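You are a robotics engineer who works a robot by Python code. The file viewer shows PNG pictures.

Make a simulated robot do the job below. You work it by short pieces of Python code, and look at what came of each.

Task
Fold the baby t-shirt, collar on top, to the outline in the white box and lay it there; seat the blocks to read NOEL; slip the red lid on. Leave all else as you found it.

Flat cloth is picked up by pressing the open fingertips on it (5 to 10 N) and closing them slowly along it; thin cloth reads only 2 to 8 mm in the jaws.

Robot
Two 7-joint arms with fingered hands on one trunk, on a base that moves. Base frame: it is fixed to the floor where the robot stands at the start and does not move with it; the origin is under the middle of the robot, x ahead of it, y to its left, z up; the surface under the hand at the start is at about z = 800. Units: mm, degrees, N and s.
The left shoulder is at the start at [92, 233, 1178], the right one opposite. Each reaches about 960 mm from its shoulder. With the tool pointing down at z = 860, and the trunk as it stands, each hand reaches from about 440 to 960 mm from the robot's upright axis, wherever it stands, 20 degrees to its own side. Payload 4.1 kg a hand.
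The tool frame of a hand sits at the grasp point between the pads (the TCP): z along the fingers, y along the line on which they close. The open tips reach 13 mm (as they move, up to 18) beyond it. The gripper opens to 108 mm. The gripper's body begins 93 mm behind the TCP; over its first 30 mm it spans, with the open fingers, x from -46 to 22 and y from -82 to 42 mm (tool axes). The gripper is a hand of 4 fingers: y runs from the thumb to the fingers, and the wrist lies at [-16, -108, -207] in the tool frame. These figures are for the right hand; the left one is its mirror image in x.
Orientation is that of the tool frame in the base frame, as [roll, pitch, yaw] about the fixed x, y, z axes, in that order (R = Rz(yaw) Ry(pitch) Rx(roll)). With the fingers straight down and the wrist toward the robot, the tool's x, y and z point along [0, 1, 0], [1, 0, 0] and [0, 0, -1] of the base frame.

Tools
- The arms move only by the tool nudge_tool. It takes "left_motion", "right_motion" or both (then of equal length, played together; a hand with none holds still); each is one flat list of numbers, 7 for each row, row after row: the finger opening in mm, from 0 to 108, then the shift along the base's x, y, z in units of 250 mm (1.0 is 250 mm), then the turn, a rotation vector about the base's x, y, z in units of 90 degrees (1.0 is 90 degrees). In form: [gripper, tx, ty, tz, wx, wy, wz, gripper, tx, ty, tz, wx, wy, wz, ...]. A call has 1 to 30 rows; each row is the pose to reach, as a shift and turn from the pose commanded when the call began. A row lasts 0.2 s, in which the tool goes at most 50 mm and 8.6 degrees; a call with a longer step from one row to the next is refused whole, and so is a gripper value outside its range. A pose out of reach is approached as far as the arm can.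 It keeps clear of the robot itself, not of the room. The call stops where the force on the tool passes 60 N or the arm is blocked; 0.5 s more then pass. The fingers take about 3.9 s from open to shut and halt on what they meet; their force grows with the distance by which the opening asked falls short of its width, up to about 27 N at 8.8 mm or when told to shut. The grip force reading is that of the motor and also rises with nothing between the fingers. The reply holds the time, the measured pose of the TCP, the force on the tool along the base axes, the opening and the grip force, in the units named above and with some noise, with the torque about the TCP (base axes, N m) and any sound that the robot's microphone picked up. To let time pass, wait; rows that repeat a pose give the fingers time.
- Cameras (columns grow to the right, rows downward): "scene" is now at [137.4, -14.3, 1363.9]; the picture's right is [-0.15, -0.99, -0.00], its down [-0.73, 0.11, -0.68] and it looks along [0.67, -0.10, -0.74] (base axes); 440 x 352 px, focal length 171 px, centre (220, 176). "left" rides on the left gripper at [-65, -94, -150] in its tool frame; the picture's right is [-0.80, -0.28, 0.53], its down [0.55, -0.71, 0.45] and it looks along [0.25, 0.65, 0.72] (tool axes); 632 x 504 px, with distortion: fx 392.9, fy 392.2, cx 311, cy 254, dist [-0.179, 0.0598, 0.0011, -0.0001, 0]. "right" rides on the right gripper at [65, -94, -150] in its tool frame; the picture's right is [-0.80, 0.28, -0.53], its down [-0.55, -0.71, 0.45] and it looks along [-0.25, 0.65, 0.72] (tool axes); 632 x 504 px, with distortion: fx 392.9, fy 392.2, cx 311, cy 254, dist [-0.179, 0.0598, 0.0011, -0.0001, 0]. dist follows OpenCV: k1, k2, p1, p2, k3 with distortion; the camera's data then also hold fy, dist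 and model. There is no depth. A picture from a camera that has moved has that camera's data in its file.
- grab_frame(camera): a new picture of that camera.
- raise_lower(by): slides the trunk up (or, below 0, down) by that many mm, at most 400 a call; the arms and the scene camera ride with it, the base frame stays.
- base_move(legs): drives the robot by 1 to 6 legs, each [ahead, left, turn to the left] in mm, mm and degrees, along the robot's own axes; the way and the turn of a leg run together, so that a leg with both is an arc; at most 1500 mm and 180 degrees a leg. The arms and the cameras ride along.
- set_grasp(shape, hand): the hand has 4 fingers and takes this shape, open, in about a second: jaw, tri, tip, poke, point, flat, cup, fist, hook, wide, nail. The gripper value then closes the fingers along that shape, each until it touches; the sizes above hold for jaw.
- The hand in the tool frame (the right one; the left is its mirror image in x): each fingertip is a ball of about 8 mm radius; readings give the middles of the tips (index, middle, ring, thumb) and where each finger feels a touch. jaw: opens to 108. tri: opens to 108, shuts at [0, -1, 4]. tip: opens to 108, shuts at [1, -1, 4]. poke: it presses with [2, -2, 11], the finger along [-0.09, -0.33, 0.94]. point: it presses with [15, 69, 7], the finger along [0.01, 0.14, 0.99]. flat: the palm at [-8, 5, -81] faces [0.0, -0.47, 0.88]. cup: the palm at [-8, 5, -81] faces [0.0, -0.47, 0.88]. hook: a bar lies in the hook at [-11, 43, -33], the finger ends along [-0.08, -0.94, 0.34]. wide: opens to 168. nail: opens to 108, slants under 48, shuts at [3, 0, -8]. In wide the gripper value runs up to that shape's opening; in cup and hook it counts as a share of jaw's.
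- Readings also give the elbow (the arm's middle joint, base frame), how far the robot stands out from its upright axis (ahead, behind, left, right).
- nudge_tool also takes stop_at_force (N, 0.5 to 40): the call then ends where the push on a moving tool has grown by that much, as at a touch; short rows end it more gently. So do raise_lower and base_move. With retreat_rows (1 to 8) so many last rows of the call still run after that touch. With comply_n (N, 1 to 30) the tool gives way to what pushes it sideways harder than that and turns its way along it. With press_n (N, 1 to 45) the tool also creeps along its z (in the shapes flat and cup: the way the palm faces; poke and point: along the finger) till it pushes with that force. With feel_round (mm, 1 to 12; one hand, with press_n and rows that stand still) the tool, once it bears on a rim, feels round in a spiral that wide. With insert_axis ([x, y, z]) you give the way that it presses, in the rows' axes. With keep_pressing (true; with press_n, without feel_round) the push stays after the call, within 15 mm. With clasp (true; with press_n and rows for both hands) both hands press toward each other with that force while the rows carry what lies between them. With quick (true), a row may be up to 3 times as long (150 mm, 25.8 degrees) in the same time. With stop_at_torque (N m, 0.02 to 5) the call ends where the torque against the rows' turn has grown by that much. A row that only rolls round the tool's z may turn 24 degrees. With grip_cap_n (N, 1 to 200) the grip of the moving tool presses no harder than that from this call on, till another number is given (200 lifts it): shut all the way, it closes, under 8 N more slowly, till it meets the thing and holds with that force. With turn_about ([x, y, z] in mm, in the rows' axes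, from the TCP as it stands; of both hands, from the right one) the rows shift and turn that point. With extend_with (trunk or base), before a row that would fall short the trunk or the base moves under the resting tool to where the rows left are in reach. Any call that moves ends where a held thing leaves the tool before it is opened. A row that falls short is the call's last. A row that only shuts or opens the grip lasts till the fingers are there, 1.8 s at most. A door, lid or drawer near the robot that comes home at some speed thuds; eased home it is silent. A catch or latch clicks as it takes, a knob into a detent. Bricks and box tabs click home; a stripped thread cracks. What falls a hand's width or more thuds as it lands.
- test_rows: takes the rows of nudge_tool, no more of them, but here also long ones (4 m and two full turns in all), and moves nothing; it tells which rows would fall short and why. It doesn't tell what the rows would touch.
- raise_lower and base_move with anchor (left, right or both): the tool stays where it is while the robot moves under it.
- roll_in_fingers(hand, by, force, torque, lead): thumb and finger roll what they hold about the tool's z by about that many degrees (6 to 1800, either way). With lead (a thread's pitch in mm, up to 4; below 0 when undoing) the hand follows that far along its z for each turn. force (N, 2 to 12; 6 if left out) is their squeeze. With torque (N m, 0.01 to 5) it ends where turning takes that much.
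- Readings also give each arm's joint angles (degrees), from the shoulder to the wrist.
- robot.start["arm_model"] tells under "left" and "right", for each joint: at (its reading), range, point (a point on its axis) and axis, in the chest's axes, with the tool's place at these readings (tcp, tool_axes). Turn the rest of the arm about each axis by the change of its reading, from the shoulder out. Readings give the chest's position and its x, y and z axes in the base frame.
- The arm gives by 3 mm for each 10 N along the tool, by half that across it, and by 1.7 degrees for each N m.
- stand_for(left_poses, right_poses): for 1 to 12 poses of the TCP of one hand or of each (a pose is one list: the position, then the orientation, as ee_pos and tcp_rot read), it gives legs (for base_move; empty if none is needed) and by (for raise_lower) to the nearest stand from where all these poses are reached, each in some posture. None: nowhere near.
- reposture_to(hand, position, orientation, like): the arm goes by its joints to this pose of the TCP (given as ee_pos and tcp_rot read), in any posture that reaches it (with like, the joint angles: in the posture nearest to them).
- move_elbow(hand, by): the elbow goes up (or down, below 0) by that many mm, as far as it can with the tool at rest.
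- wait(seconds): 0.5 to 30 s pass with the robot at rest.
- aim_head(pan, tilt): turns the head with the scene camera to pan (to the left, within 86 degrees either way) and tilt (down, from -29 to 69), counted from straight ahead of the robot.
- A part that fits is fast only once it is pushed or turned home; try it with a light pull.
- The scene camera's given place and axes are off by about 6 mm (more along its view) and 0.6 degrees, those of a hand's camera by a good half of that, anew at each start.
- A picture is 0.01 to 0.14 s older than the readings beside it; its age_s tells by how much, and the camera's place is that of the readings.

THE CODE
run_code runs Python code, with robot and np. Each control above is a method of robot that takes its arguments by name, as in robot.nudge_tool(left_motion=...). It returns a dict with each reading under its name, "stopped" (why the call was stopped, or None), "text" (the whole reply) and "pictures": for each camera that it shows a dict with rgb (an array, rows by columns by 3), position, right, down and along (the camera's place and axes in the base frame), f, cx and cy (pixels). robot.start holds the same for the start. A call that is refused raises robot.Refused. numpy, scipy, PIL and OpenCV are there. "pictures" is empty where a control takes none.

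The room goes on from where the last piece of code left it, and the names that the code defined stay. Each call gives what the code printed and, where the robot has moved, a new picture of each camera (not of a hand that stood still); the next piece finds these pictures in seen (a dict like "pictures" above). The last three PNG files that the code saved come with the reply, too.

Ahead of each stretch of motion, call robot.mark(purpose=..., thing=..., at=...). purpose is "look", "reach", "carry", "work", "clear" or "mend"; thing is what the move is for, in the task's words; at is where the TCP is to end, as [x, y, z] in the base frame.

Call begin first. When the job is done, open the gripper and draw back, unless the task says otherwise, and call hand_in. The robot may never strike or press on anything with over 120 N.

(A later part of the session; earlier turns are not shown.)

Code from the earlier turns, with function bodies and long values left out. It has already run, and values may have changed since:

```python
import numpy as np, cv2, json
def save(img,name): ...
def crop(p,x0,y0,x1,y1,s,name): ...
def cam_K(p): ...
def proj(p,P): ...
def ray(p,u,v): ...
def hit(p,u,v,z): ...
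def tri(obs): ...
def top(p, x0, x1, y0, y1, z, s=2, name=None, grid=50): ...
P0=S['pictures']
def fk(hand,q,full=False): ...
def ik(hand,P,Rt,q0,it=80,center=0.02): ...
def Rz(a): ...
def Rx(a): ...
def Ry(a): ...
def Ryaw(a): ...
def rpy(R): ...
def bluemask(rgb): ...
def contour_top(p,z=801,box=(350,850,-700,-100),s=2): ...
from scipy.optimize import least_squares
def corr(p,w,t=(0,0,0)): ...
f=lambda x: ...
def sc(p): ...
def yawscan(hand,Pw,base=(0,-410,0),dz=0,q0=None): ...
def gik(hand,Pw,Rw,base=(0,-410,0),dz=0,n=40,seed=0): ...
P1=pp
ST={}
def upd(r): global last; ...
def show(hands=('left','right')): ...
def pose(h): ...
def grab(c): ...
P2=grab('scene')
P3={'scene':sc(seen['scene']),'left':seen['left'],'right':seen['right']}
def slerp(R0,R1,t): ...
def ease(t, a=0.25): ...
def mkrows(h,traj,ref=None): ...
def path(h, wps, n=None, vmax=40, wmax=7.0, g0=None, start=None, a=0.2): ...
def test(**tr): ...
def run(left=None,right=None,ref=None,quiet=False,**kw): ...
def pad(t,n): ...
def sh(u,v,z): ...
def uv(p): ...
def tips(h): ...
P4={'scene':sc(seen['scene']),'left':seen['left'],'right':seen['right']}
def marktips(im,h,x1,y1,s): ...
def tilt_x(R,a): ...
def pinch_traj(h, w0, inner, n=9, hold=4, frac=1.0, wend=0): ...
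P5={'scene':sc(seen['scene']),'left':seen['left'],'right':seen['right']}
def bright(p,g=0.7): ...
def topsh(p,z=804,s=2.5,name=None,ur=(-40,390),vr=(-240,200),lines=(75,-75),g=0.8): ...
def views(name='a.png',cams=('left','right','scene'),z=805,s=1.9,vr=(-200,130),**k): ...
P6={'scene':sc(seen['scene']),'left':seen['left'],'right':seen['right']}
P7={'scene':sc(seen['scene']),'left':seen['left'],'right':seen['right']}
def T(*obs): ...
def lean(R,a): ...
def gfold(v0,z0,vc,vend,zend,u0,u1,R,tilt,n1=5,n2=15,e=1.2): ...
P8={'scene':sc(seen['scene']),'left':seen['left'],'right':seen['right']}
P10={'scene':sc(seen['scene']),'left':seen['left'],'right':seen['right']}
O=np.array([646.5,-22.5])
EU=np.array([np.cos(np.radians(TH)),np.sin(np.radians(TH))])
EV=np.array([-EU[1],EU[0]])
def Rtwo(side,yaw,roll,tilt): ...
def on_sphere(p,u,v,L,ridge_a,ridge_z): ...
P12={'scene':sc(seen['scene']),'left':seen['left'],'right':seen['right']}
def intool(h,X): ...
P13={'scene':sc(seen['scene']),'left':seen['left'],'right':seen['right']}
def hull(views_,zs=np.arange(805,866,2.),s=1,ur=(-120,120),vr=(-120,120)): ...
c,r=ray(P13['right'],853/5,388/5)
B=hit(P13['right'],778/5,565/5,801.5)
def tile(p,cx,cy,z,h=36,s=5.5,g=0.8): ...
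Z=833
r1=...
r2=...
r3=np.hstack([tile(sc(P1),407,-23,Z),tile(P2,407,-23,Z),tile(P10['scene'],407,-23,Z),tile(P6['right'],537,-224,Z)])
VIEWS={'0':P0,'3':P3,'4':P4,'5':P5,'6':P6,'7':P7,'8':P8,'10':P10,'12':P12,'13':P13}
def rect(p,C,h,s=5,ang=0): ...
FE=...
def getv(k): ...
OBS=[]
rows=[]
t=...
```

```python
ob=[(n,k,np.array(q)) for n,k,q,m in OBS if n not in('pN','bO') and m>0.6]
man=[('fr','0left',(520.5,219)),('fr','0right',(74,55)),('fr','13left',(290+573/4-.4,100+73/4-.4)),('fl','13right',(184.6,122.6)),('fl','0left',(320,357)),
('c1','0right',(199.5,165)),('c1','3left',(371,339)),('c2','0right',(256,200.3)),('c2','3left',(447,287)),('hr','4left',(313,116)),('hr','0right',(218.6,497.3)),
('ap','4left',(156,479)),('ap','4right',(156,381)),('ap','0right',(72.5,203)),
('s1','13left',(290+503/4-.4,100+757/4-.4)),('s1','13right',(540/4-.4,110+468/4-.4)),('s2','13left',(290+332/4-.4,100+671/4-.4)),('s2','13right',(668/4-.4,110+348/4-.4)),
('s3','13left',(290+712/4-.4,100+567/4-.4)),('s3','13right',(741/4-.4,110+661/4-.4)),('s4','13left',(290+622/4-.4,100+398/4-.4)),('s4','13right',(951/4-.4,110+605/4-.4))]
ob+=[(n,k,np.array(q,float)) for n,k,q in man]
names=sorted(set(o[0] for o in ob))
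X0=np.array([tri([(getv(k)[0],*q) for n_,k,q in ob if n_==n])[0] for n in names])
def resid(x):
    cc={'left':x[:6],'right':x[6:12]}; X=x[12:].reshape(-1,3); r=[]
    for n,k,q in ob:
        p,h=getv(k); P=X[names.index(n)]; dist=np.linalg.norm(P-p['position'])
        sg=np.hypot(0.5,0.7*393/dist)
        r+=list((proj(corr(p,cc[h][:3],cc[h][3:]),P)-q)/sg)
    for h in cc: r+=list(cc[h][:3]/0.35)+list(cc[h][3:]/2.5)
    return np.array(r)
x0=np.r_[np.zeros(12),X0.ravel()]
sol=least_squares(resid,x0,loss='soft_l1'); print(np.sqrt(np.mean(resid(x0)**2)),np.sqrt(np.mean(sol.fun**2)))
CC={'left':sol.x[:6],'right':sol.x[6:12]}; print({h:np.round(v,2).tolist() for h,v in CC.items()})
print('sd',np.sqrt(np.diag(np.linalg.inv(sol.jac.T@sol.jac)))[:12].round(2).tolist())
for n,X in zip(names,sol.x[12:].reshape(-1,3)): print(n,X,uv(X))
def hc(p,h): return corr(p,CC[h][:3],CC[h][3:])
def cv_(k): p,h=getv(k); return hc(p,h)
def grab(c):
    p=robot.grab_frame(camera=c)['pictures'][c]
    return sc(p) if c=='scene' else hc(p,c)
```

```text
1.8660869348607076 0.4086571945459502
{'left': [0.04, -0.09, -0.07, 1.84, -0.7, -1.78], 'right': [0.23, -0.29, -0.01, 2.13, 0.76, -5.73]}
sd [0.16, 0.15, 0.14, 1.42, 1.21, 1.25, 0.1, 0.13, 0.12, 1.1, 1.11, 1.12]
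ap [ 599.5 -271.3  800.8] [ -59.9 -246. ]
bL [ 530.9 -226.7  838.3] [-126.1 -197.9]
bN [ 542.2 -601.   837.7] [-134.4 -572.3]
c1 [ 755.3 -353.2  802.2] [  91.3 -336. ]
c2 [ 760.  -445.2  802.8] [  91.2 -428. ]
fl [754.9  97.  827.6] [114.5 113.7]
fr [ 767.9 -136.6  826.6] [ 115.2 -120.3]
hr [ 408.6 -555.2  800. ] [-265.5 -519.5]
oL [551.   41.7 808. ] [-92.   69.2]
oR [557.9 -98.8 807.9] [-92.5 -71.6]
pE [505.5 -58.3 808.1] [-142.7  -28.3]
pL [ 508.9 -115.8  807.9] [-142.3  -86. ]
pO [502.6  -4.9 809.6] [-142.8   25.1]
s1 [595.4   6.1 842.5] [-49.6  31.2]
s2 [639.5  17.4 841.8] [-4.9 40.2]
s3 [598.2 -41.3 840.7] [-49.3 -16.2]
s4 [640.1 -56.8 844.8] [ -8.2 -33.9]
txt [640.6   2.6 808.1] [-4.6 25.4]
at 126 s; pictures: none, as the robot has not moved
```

```python
def pock(p,z,s=6,ur=(-172,-108),vr=(-130,130),g=0.8):
    us=ur[1]-np.arange(int((ur[1]-ur[0])*s))/s; vs=vr[1]-np.arange(int((vr[1]-vr[0])*s))/s
    U_,V_=np.meshgrid(us,vs,indexing='ij'); XY=O+U_[...,None]*EU+V_[...,None]*EV
    q=proj(p,np.concatenate([XY,np.full(U_.shape+(1,),z)],-1)).astype(np.float32)
    im=cv2.remap(np.ascontiguousarray(bright(p,g)['rgb']),q[...,0],q[...,1],cv2.INTER_CUBIC); ov=im.copy()
    for u in range(-300,300,10): r=int((ur[1]-u)*s); cv2.line(ov,(0,r),(im.shape[1],r),(0,255,255),1)
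    for v in range(-400,400,10): c=int((vr[1]-v)*s); cv2.line(ov,(c,0),(c,im.shape[0]),(0,255,255),1)
    im=cv2.addWeighted(ov,0.25,im,0.75,0)
    for u in range(-300,300,10): cv2.putText(im,str(u),(2,int((ur[1]-u)*s)-2),0,0.4,(255,0,255),1)
    for v in range(-400,400,20): cv2.putText(im,str(v),(int((vr[1]-v)*s)+2,12),0,0.4,(255,0,255),1)
    return im
save(np.vstack([pock(cv_(k),827.5) for k in('13left','13right','4right')]),'a.png')
save(np.vstack([pock(cv_(k),821) for k in('13left','13right','10right')]),'b.png')
```

```text
at 126 s; pictures: a.png, b.png
```

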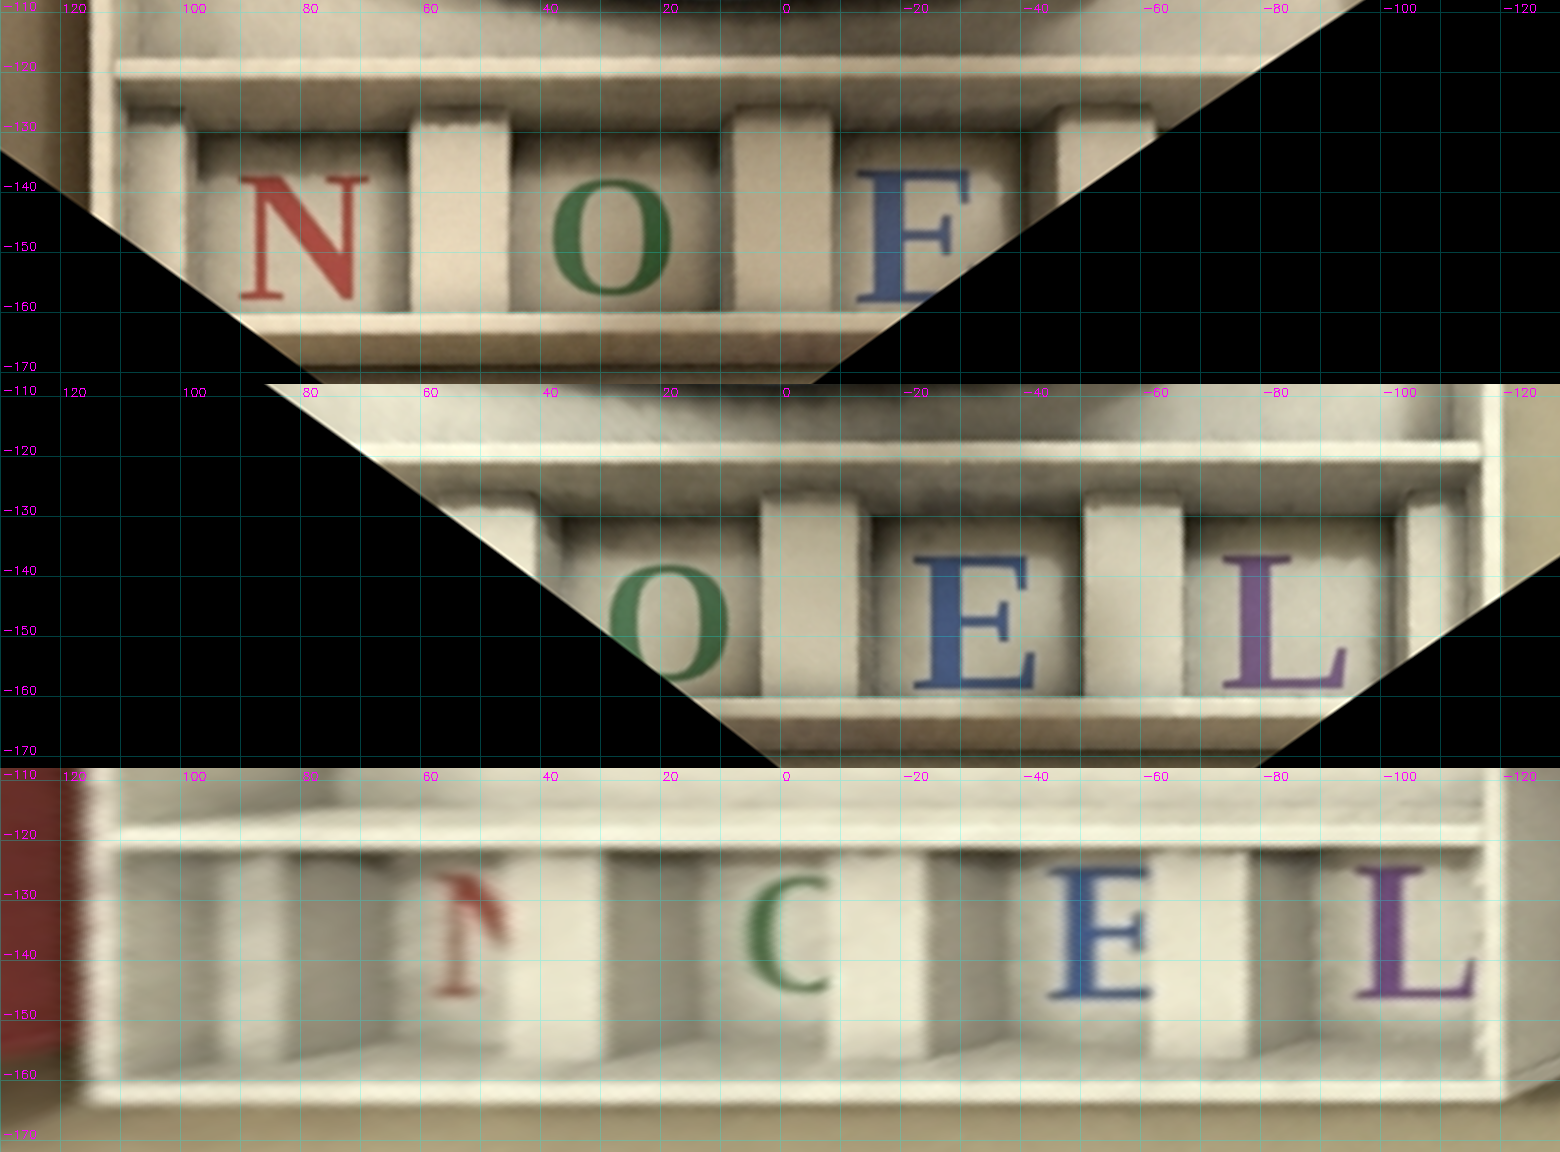

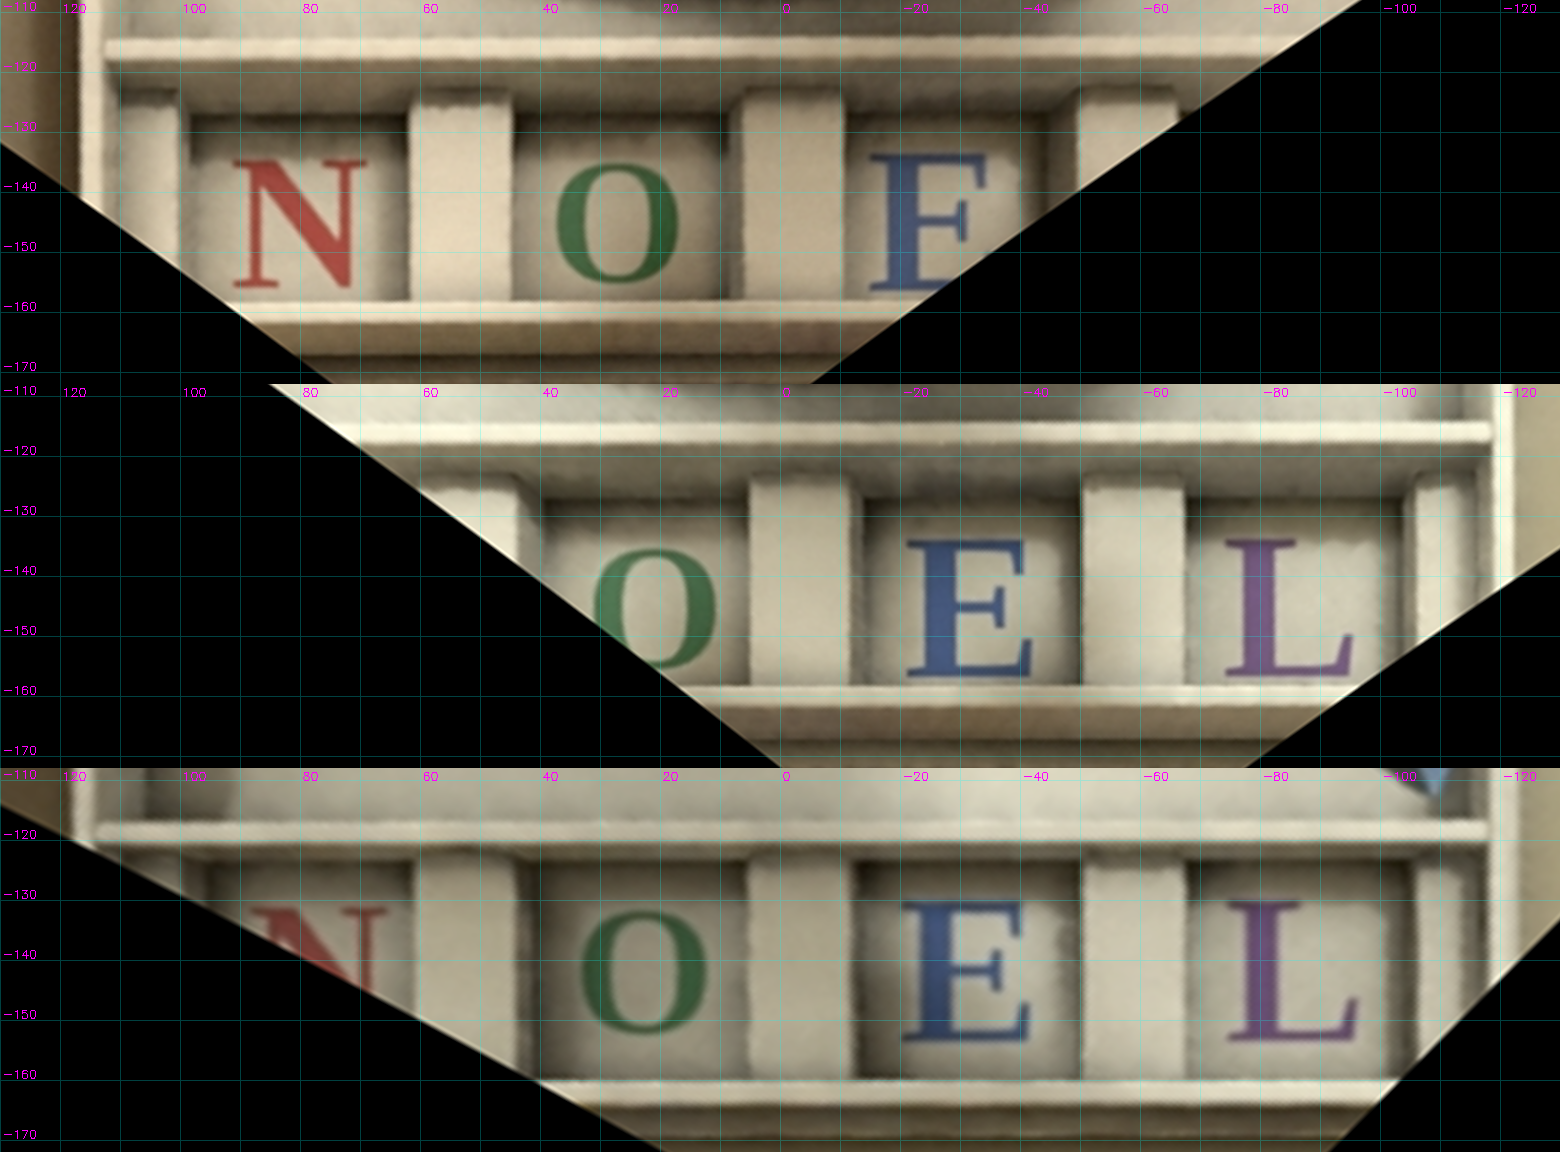

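```python
ZT=837.5
def fitface(p,C,z=ZT,h=30,s=6,dbg=None):
    im=rect(p,[C[0],C[1],z],h,s).astype(np.float32)
    mn=im.min(2); mx=im.max(2); lum=im.mean(2)
    g=np.arange(im.shape[0]); rr=np.hypot(*np.meshgrid(g-h*s,g-h*s))/s
    ref=np.percentile(mn[rr<12],80)
    m=(mn>0.72*ref).astype(np.uint8); m=cv2.morphologyEx(m,cv2.MORPH_OPEN,np.ones((3,3),np.uint8))
    n,lab,st,_=cv2.connectedComponentsWithStats(m)
    cnt=[((lab==i)&(rr<16)).sum() for i in range(1,n)]; k=1+int(np.argmax(cnt))
    pts=np.argwhere(lab==k)[:,::-1].astype(np.float32); R_=cv2.minAreaRect(pts); bx=cv2.boxPoints(R_)
    W=np.stack([C[0]+h-bx[:,1]/s,C[1]+h-bx[:,0]/s],1); d=W[1]-W[0]
    ang=(np.degrees(np.arctan2(d[1],d[0]))+45)%90-45
    if dbg is not None:
        o=im.astype(np.uint8).copy(); cv2.polylines(o,[bx.astype(np.int32)],True,(0,255,0),1); dbg.append(o)
    return W.mean(0),ang,np.array(R_[1])/s
dbg=[]
for k,C in [('7right',(542,-601)),('7left',(542,-601)),('4left',(448,-255)),('4right',(531,-227)),('5right',(531,-227))]:
    print(k,fitface(cv_(k),C,dbg=dbg))
for p in (sc(P1),P2,P10['scene']): print('E',fitface(p,(405,-23),dbg=dbg))
save(np.vstack([np.hstack(dbg[:4]),np.hstack(dbg[4:])]),'a.png')
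SLOT={'N':sh(-140.4,80.8,808),'O':sh(-140.4,25,808),'E':sh(-140.4,-30.6,808),'L':sh(-140.4,-86.6,808)}
print(SLOT)
def spin(p0,a0,p1,a1,g,n):
    return [(g,np.array(p0)+(np.array(p1)-np.array(p0))*k/n,Ryaw(a0+(a1-a0)*k/n)) for k in range(1,n+1)]
def t1(tr,h='right',other=None):
    a={h+'_motion':mkrows(h,tr)}
    if other is not None:
        o='left' if h=='right' else 'right'; a[o+'_motion']=mkrows(o,pad(other,len(tr)))
    try: r=robot.test_rows(**a); return r['text'].split('\n')[0]
    except robot.Refused as e: return 'refused '+str(e)
LP=[(60,(610,330,960),Ryaw(0))]
N0=np.array([542,-601,900.]); NS=SLOT['N']+[0,0,92]
for a0,a1 in [(-20,183),(70,273),(70,-87),(-20,-177)]:
    tr=spin(pose('right')[0],17,N0,a0,50,4)+[(50,N0-[0,0,68],Ryaw(a0)),(30,N0,Ryaw(a0))]+spin(N0,a0,NS,a1,30,10)+[(30,NS-[0,0,58],Ryaw(a1))]
    print(a0,a1,t1(tr,other=LP))
```

```text
7right (array([ 541.9, -599.6], dtype=float32), np.float32(-21.286383), array([30.3, 30.4]))
7left (array([ 542.2, -599.8], dtype=float32), np.float32(-20.885843), array([30.5, 30.7]))
4left (array([ 445.2, -255.5], dtype=float32), np.float32(1.5275192), array([30.3, 30.4]))
4right (array([ 531.9, -227.6], dtype=float32), np.float32(-42.87887), array([30.9, 31. ]))
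5right (array([ 531.8, -227.3], dtype=float32), np.float32(-42.768856), array([30.8, 30.7]))
E (array([405.9, -27.5], dtype=float32), np.float32(-20.680681), array([31.6, 31.5]))
E (array([402.8, -23.4], dtype=float32), np.float32(-19.369764), array([32.8, 32.6]))
E (array([402.8, -23.3], dtype=float32), np.float32(-18.924652), array([32.4, 33. ]))
{'N': array([502.1,  50.8, 808. ]), 'O': array([505. ,  -4.9, 808. ]), 'E': array([507.9, -60.4, 808. ]), 'L': array([ 510.8, -116.3,  808. ])}
-20 183 every row is in reach
70 273 right hand would fall short: row 13, 14, 15, 16, 17 (row 13: joint 3, 4 at its end (1 is at the shoulder); short by 28.0 mm and 143.0 degrees; the last pose is in reach with the trunk moved by 100.0 mm; with extend_with the robot looks for a place from which the rows are in reach)
70 -87 right hand would fall short: row 15, 16, 17 (row 15: joint 6, 7 at its end (1 is at the shoulder); short by 36.0 mm and 9.0 degrees; the last pose is in reach with the trunk moved by 100.0 mm; with extend_with the robot looks for a place from which the rows are in reach)
-20 -177 right hand would fall short: row 11, 12, 13, 14, 15, 16 (row 11: joint 6, 7 at its end (1 is at the shoulder); short by 25.0 mm and 6.0 degrees; the last pose is in reach with the trunk moved by -50.0 mm; with extend_with the robot looks for a place from which the rows are in reach)
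at 126 s; pictures: scene, a.png
```

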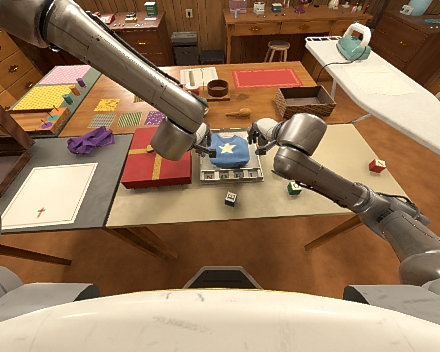

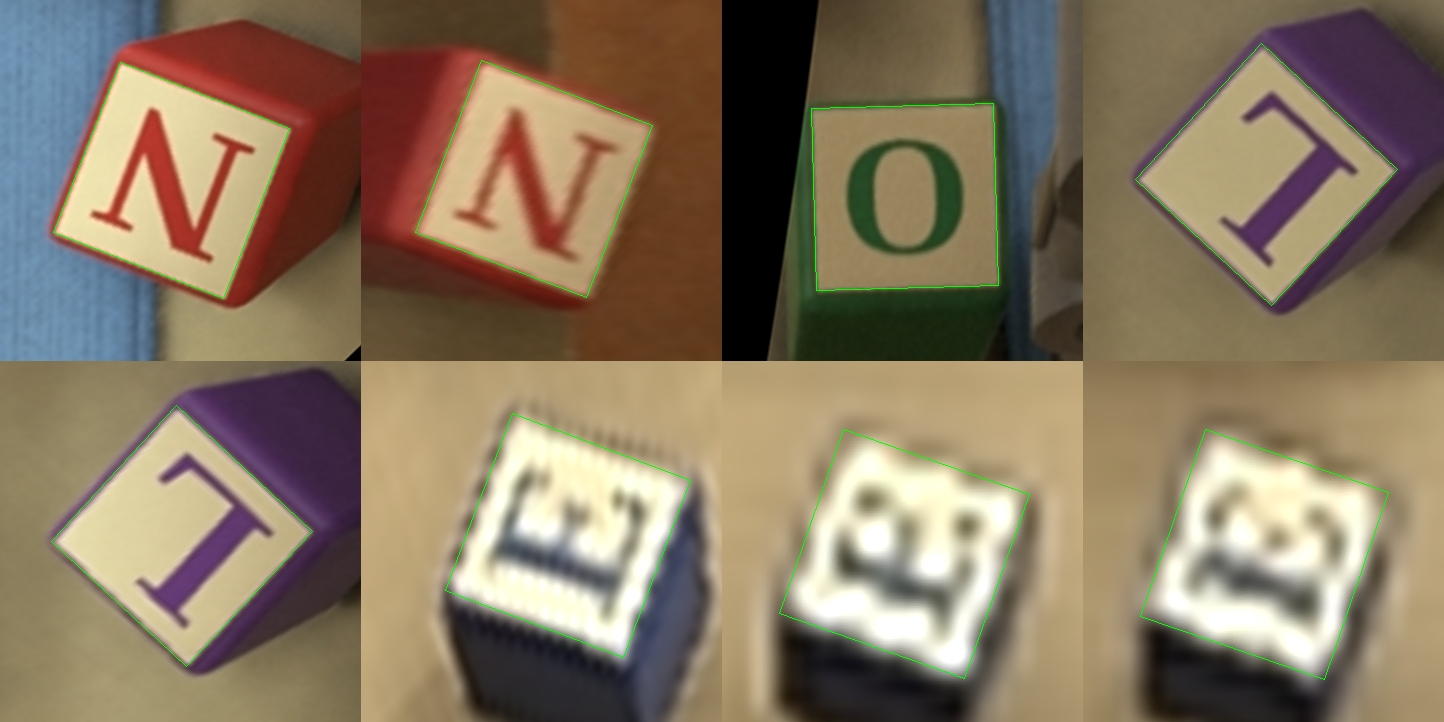

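```python
BL={'N':(np.array([542.0,-599.7]),-21.1),'O':(np.array([445.2,-255.5]),1.5),'E':(np.array([403.5,-25.]),70.),'L':(np.array([531.9,-227.5]),137.2)}
def B3(k,z): return np.r_[BL[k][0],z]
def S3(k,z): return np.r_[SLOT[k][:2],z]
def cyc(k,prev,a_prev,a1,n0=3,n1=3):
    a0=BL[k][1]
    return spin(prev,a_prev,B3(k,890),a0,50,n0)+[(50,B3(k,832),Ryaw(a0)),(30,B3(k,890),Ryaw(a0))]+spin(B3(k,890),a0,S3(k,890),a1,30,n1)+[(30,S3(k,842),Ryaw(a1)),(45,S3(k,890),Ryaw(a1))]
p0=pose('right')[0]
print(t1(cyc('N',p0,17,183,2,7)+cyc('O',S3('N',890),183,3,7,2),other=LP))
print(t1(cyc('E',p0,17,3,3,3)+cyc('L',S3('E',890),3,3,5,5),other=LP))
```

```text
right hand would fall short: row 20, 21, 22, 23, 24 (row 20: joint 3, 4 at its end (1 is at the shoulder); short by 45.0 mm and 26.0 degrees; another posture of the arm reaches the last pose; with extend_with the robot looks for a place from which the rows are in reach)
every row is in reach
at 126 s; pictures: scene
```

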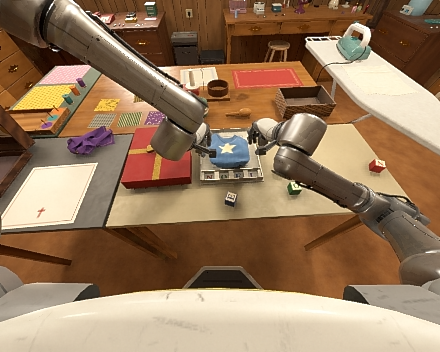

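```python
GZ=833.0   # TCP height at the pick: tips about 8 mm under the block's top
tl=path('left',[(52,(520,-90,915),Ryaw(-3)),(52,B3('O',880),Ryaw(1.5))],n=16)
tr=path('right',[(52,(560,-380,915),Ryaw(0)),(52,B3('N',880),Ryaw(-21.1))],n=16)
r=test(left=tl+[(52,B3('O',GZ),Ryaw(1.5)),(30,B3('O',885),Ryaw(1.5)),(30,S3('O',885),Ryaw(3)),(30,S3('O',842),Ryaw(3))],right=tr+[(52,B3('N',GZ),Ryaw(-21.1))]+[(30,B3('N',890),Ryaw(-21.1))]*3)
if r['text'].startswith('every'):
    robot.mark(purpose="reach",thing="blocks O and N",at=list(B3('O',GZ)))
    run(left=tl,right=tr)
    dbg=[]
    for h,k in(('left','O'),('right','N')): print(k,fitface(grab(h),BL[k][0],dbg=dbg),ST[h+'_fingertips'])
    save(np.hstack(dbg),'a.png')
```

```text
every row is in reach
left fingertips at the last pose, as now bent (base frame): [[527.0, -13.0, 838.0], [525.0, 6.0, 838.0], [525.0, 23.0, 842.0], [482.0, -5.0, 839.0]]
right fingertips at the last pose, as now bent (base frame): [[565.0, -599.0, 886.0], [559.0, -616.0, 886.0], [553.0, -633.0, 890.0], [521.0, -593.0, 887.0]]
t 129.9 stopped None base [-2.1, 5.9, -0.2] chest z 1158.5
  left [ 445.1 -255.2  880.2] [-179.8   -0.1   91.8] F [-0.2  1.   0.5] w 49.7 gf 0.1 q [ 102.   -4.  -85.   82. -119.   88.  -68.]
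  right [ 542.  -600.1  879.3] [-179.6    0.    69.3] F [-0.8  2.5 -0.1] w 49.0 gf 0.1 q [ -0.  69.   2. 111.  47. -70.  41.]
   ["left joints allow a turn about the tool's z of: [80.0, -10.0]", "right joints allow a turn about the tool's z of: [130.0, -200.0]"]
O (array([ 446. , -256.2]), np.float64(1.4943391749955026), array([30.5, 30.5])) [[-8.8, 33.4, 3.6], [9.7, 33.7, 3.8], [27.0, 33.6, 0.0], [3.2, -34.3, 3.6]]
N (array([ 543.5, -599.7]), np.float64(-21.06344620697488), array([30.7, 30.5])) [[9.8, 33.6, 4.1], [-8.9, 33.2, 4.0], [-27.8, 34.0, -0.2], [-2.7, -34.7, 1.8]]
at 130 s; pictures: scene, right, left, a.png
```

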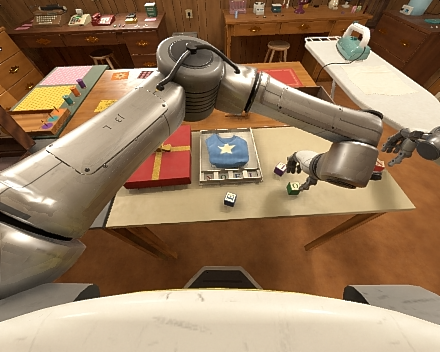

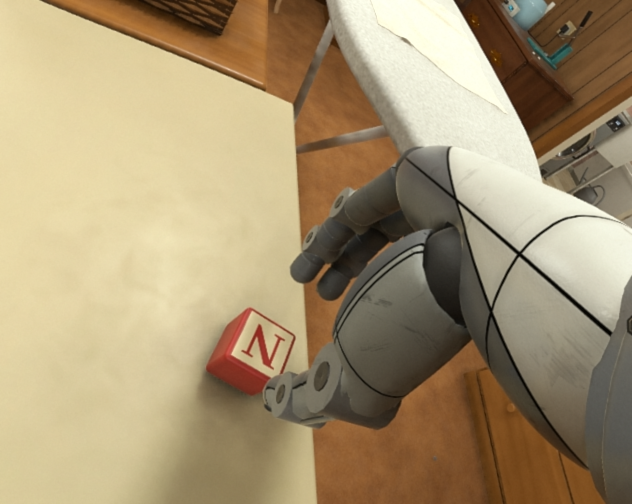

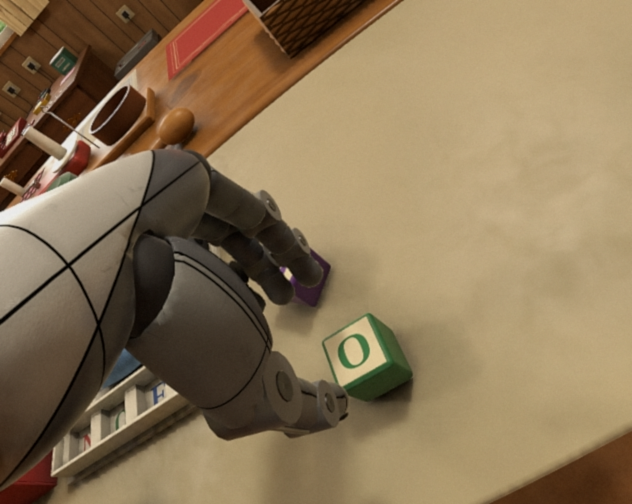

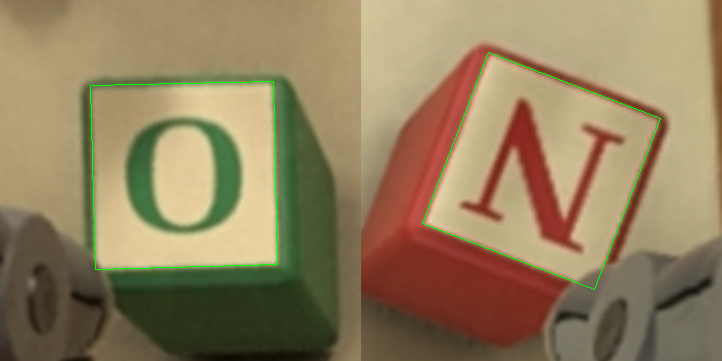

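```python
BL['O']=(np.array([445.8,-256.0]),1.5); BL['N']=(np.array([543.0,-599.7]),-21.1)
def gp(k,h,z):
    R=Ryaw(BL[k][1]); return B3(k,z)-R@np.array([0.5 if h=='left' else -0.5,0,0]),R
(pO,RO),(pN,RNn)=gp('O','left',GZ),gp('N','right',GZ)
tl=path('left',[(48,pO,RO)],n=6); tr=path('right',[(48,pN,RNn)],n=6)
run(left=tl+[(0,pO,RO)]*2,right=tr+[(0,pN,RNn)]*2,grip_cap_n=9)
print(ST['left_fingertips'],ST['right_fingertips'])
```

```text
t 133.2 stopped None base [-2.0, 5.9, -0.2] chest z 1157.7
  left [ 445.8 -257.3  832.7] [-180.     0.3   91.4] F [-0.6  1.3 -1.1] w 31.3 gf 9.0 q [  96.   -6.  -86.   80. -125.   87.  -68.]
  right [ 543.3 -599.3  833.1] [179.9  -0.1  68.8] F [-1.4  1.8  0.1] w 31.3 gf 8.9 q [ -1.  65.  -1. 108.  42. -67.  41.]
   ['left_mean force: [-0.89, 1.33, -1.32]', 'left_touch: [[-8.1, 16.6, 4.6], [9.7, 18.2, 4.2], -, [1.2, -18.3, 3.2]]', 'right_mean force: [-1.47, 1.77, 0.11]', 'right_touch: [[7.5, 16.5, 4.1], [-9.8, 17.4, 3.8], -, [-2.6, -17.5, 3.3]]', "left joints allow a turn about the tool's z of: [80.0, -10.0]", "right joints allow a turn about the tool's z of: [70.0, -200.0]"]
[[-8.0, 22.8, 4.9], [8.1, 24.1, 4.1], [27.1, 19.2, 0.2], [0.8, -23.5, 2.6]] [[7.9, 22.6, 4.2], [-9.4, 22.4, 3.8], [-27.7, 16.5, 0.5], [-2.0, -25.2, 3.0]]
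at 133 s; pictures: scene, right, left
```

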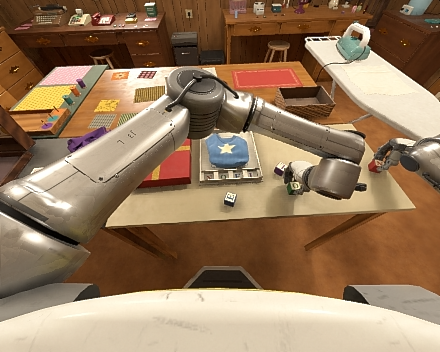

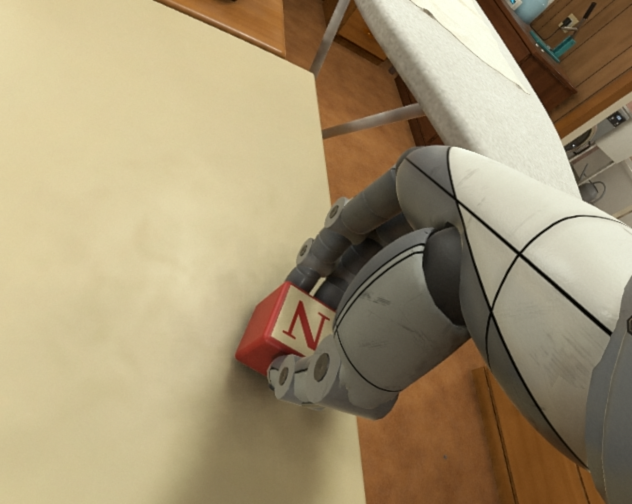

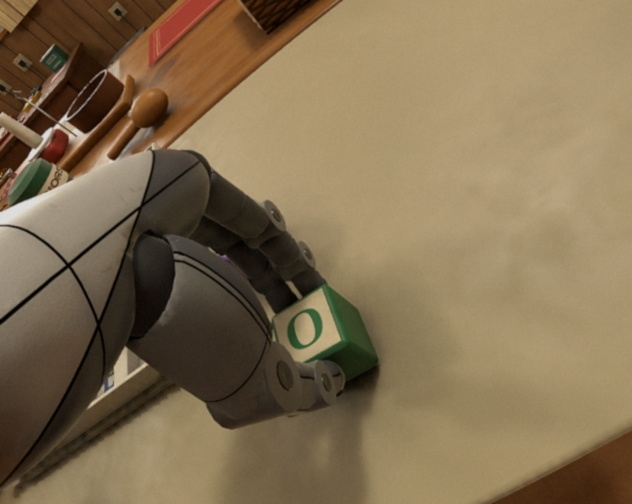

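```python
robot.mark(purpose="carry",thing="block O",at=list(S3('O',840)))
tl=path('left',[(0,pO+[2,4,42],RO),(0,(478,-140,893),Ryaw(2)),(0,S3('O',884)-[0,22,0],Ryaw(3)),(0,S3('O',868),Ryaw(3))],n=20,g0=0)
tr=path('right',[(0,pN+[0,4,40],Ryaw(-15)),(0,(535,-500,895),Ryaw(35)),(0,(525,-370,900),Ryaw(100))],n=20,g0=0)
r=test(left=tl,right=tr)
run(left=tl,right=tr)
def inhand(h,p=None,zt=-4.6,s=8,hh=26):
    p=grab(h) if p is None else p; P,R=pose(h)
    g=hh-np.arange(int(2*hh*s)+1)/s; Yt,Xt=np.meshgrid(g,g,indexing='ij')
    W=P+np.stack([Xt,Yt,np.full_like(Xt,zt)],-1)@R.T; q=proj(p,W).astype(np.float32)
    im=cv2.remap(np.ascontiguousarray(bright(p)['rgb']),q[...,0],q[...,1],cv2.INTER_CUBIC); ov=im.copy()
    for v in(-15.25,0,15.25):
        k=int(round((hh-v)*s)); cv2.line(ov,(0,k),(im.shape[1],k),(0,255,255),1); cv2.line(ov,(k,0),(k,im.shape[0]),(0,255,255),1)
    return cv2.addWeighted(ov,0.5,im,0.5,0)
pL_=grab('left')
save(np.hstack([inhand('left',pL_,s=12),inhand('right',s=12)]),'a.png')
save(np.vstack([pock(pL_,827.5),pock(pL_,818)]),'b.png')
```

```text
every row is in reach
left fingertips at the last pose, as now bent (base frame): [[528.0, -11.0, 863.0], [529.0, 6.0, 864.0], [523.0, 24.0, 868.0], [481.0, -5.0, 865.0]]
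right fingertips at the last pose, as now bent (base frame): [[513.0, -349.0, 897.0], [530.0, -346.0, 897.0], [549.0, -349.0, 901.0], [531.0, -394.0, 897.0]]
t 137.7 stopped None base [-2.0, 5.9, -0.2] chest z 1153.9
  left [505.1  -4.5 868.4] [179.9  -0.3  93. ] F [-0.1  1.2 -0.3] w 31.7 gf 9.4 q [  92.   33.  -90.  116. -127.   85.  -68.]
  right [ 525.  -370.   900.3] [ 179.5    0.2 -170.3] F [ 1.3 -6.2 -0.1] w 31.3 gf 8.5 q [ 29.  66. -13. 106. 109. -94. -62.]
   ['left_touch: [[-9.3, 18.2, 3.9], [9.8, 17.2, 4.1], -, [1.4, -17.9, 3.2]]', 'right_touch: [[9.2, 17.0, 3.7], [-8.6, 17.9, 4.0], -, [-1.0, -19.1, 3.8]]', "left joints allow a turn about the tool's z of: [70.0, -280.0]", "right joints allow a turn about the tool's z of: [200.0, -130.0]"]
at 138 s; pictures: scene, right, left, a.png, b.png
```

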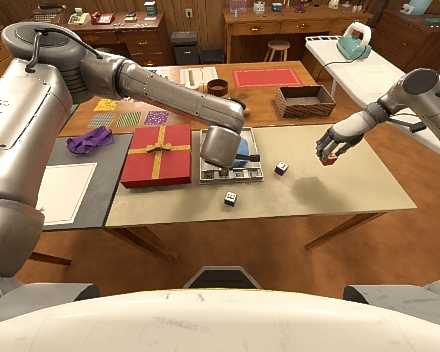

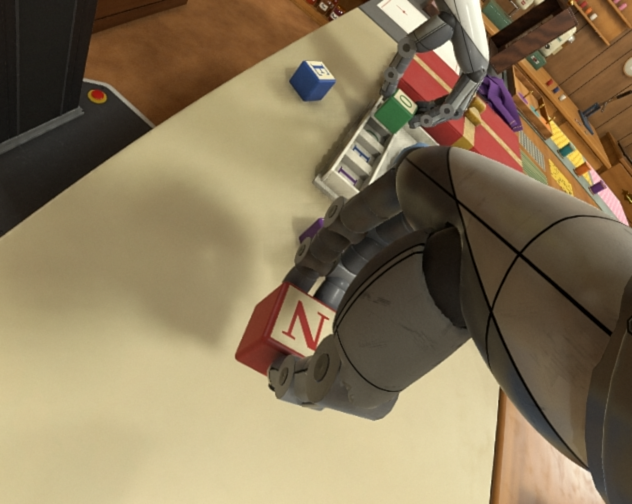

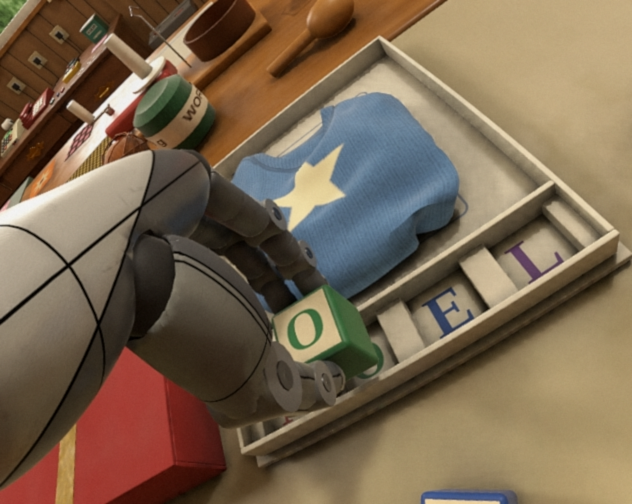

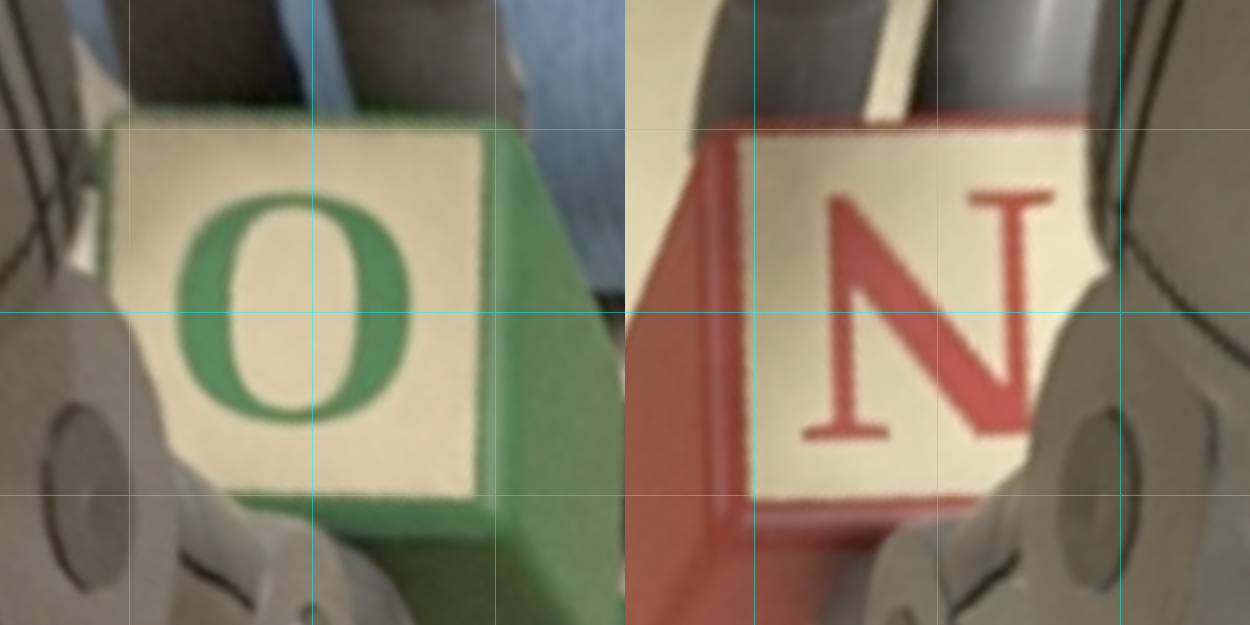

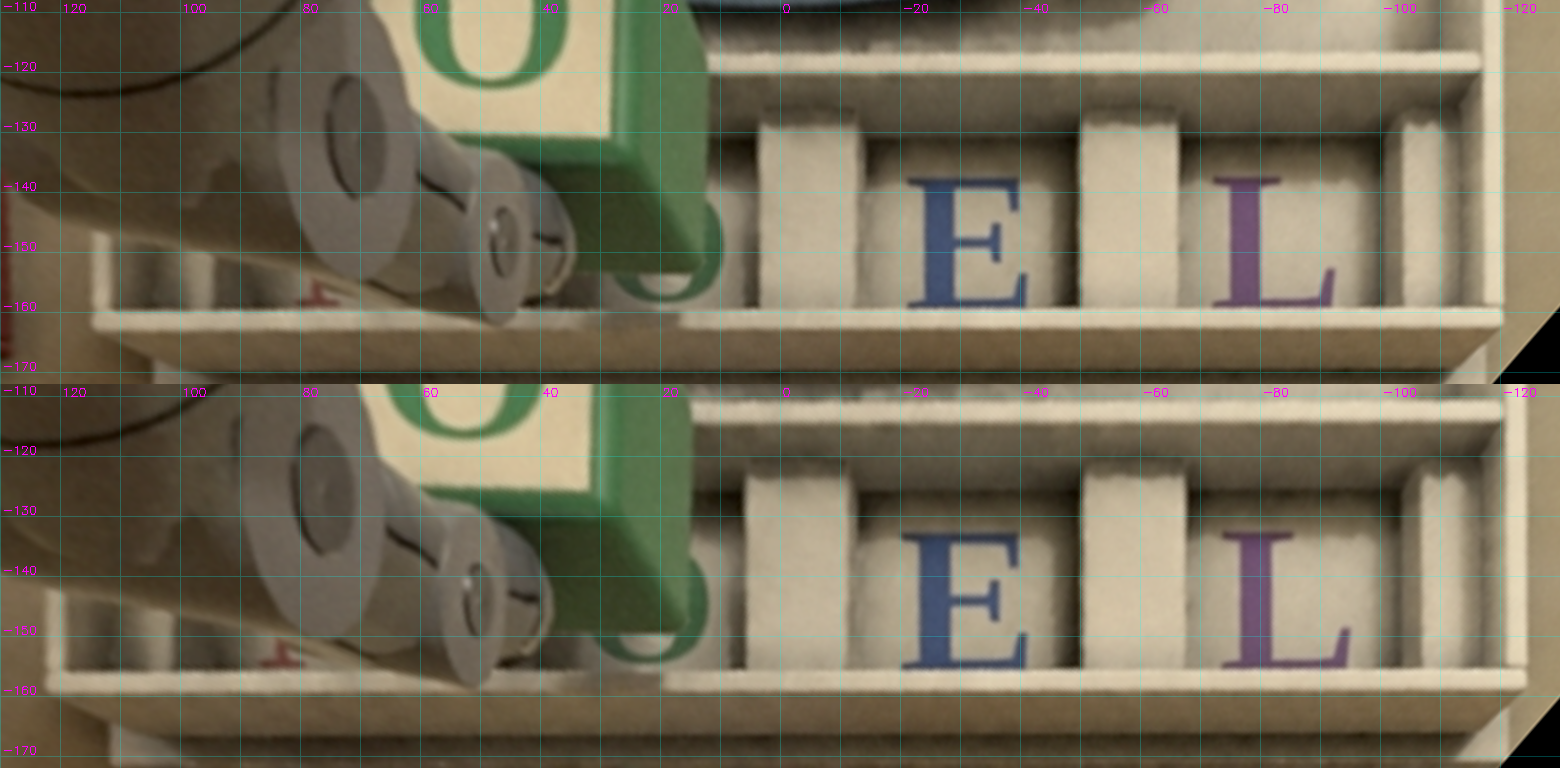

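```python
Rp=Ryaw(3.8); a_,b_=-139.8,24.0
tl=[(0,sh(a_,b_,z),Rp) for z in (865,861,857,852,847,843,841)]
run(left=tl,stop_at_force=5)
```

```text
t 139.6 stopped None base [-2.0, 5.9, -0.2] chest z 1153.9
  left [505.2  -5.5 841.3] [-180.     0.2   93.5] F [ 2.3  0.7 -0.8] w 32.8 gf 8.8 q [  90.   31.  -92.  115. -130.   84.  -67.]
   ['left_touch: [[-8.9, 17.7, 3.7], [9.4, 18.1, 4.1], -, [0.9, -17.2, 3.1]]', 'right_touch: [[9.4, 16.8, 2.9], [-9.0, 18.4, 4.0], -, [-1.2, -18.7, 2.9]]', "left joints allow a turn about the tool's z of: [70.0, -280.0]"]
at 140 s; pictures: scene, left
```

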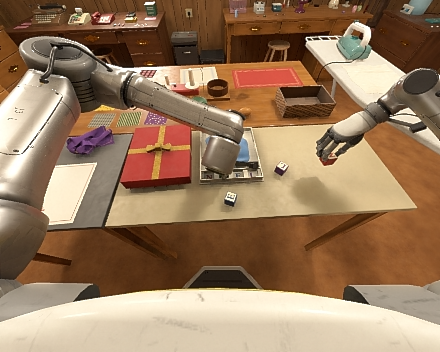

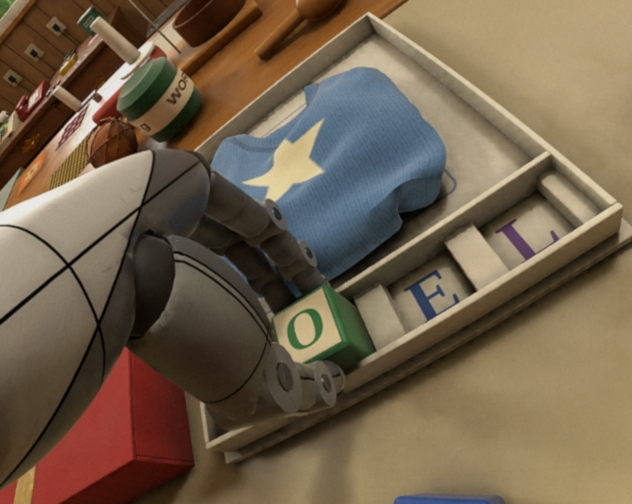

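```python
robot.mark(purpose="clear",thing="block O",at=[612,268,945])
tl=[(41,sh(a_,b_,841),Rp)]*2+[(41,sh(a_,b_,848),Rp),(41,sh(a_,b_,862),Rp)]
run(left=tl,quiet=True)
robot.mark(purpose="carry",thing="block N",at=list(S3('N',841)))
tl=path('left',[(44,sh(a_+5,b_+25,905),Rp),(48,(570,180,945),Ryaw(5)),(48,(612,268,945),Ryaw(5))],n=12)
RpN=Ryaw(181.5)
tr=path('right',[(0,(512,-150,900),Ryaw(150)),(0,S3('N',888)-[0,25,0],Ryaw(178)),(0,S3('N',868),RpN)],n=22,g0=0)
r=test(left=pad(tl,22),right=tr)
if r['text'].startswith('every'):
    run(left=pad(tl,22),right=tr)
    pR_=grab('right')
    save(np.hstack([inhand('right',pR_,s=12)]),'a.png')
    save(np.vstack([pock(pR_,827.5),pock(pR_,818),pock(pR_,844)]),'b.png')
```

```text
every row is in reach
left fingertips at the last pose, as now bent (base frame): [[641.0, 262.0, 941.0], [639.0, 281.0, 941.0], [638.0, 298.0, 945.0], [584.0, 268.0, 942.0]]
right fingertips at the last pose, as now bent (base frame): [[479.0, 42.0, 864.0], [479.0, 59.0, 864.0], [484.0, 77.0, 868.0], [527.0, 54.0, 866.0]]
t 146.7 stopped None base [-2.0, 5.9, -0.2] chest z 1156.9
  left [612.3 268.2 944.6] [-180.    -0.1   94.7] F [ 2.1  0.4 -1.4] w 47.5 gf 0.1 q [  91.   75.  -92.  112. -116.   58. -108.]
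  right [501.4  51.1 867.9] [-179.7   -0.1  -88.4] F [ 0.6 -5.   0.1] w 31.3 gf 9.0 q [  76.   20.  -66.   89.  113. -101.  -96.]
   ['right_touch: [[9.2, 17.3, 4.9], [-9.3, 16.9, 3.9], -, [-0.7, -18.9, 3.4]]', "left joints allow a turn about the tool's z of: [30.0, -310.0]", "right joints allow a turn about the tool's z of: [240.0, -40.0]"]
at 147 s; pictures: scene, right, left, a.png, b.png
```

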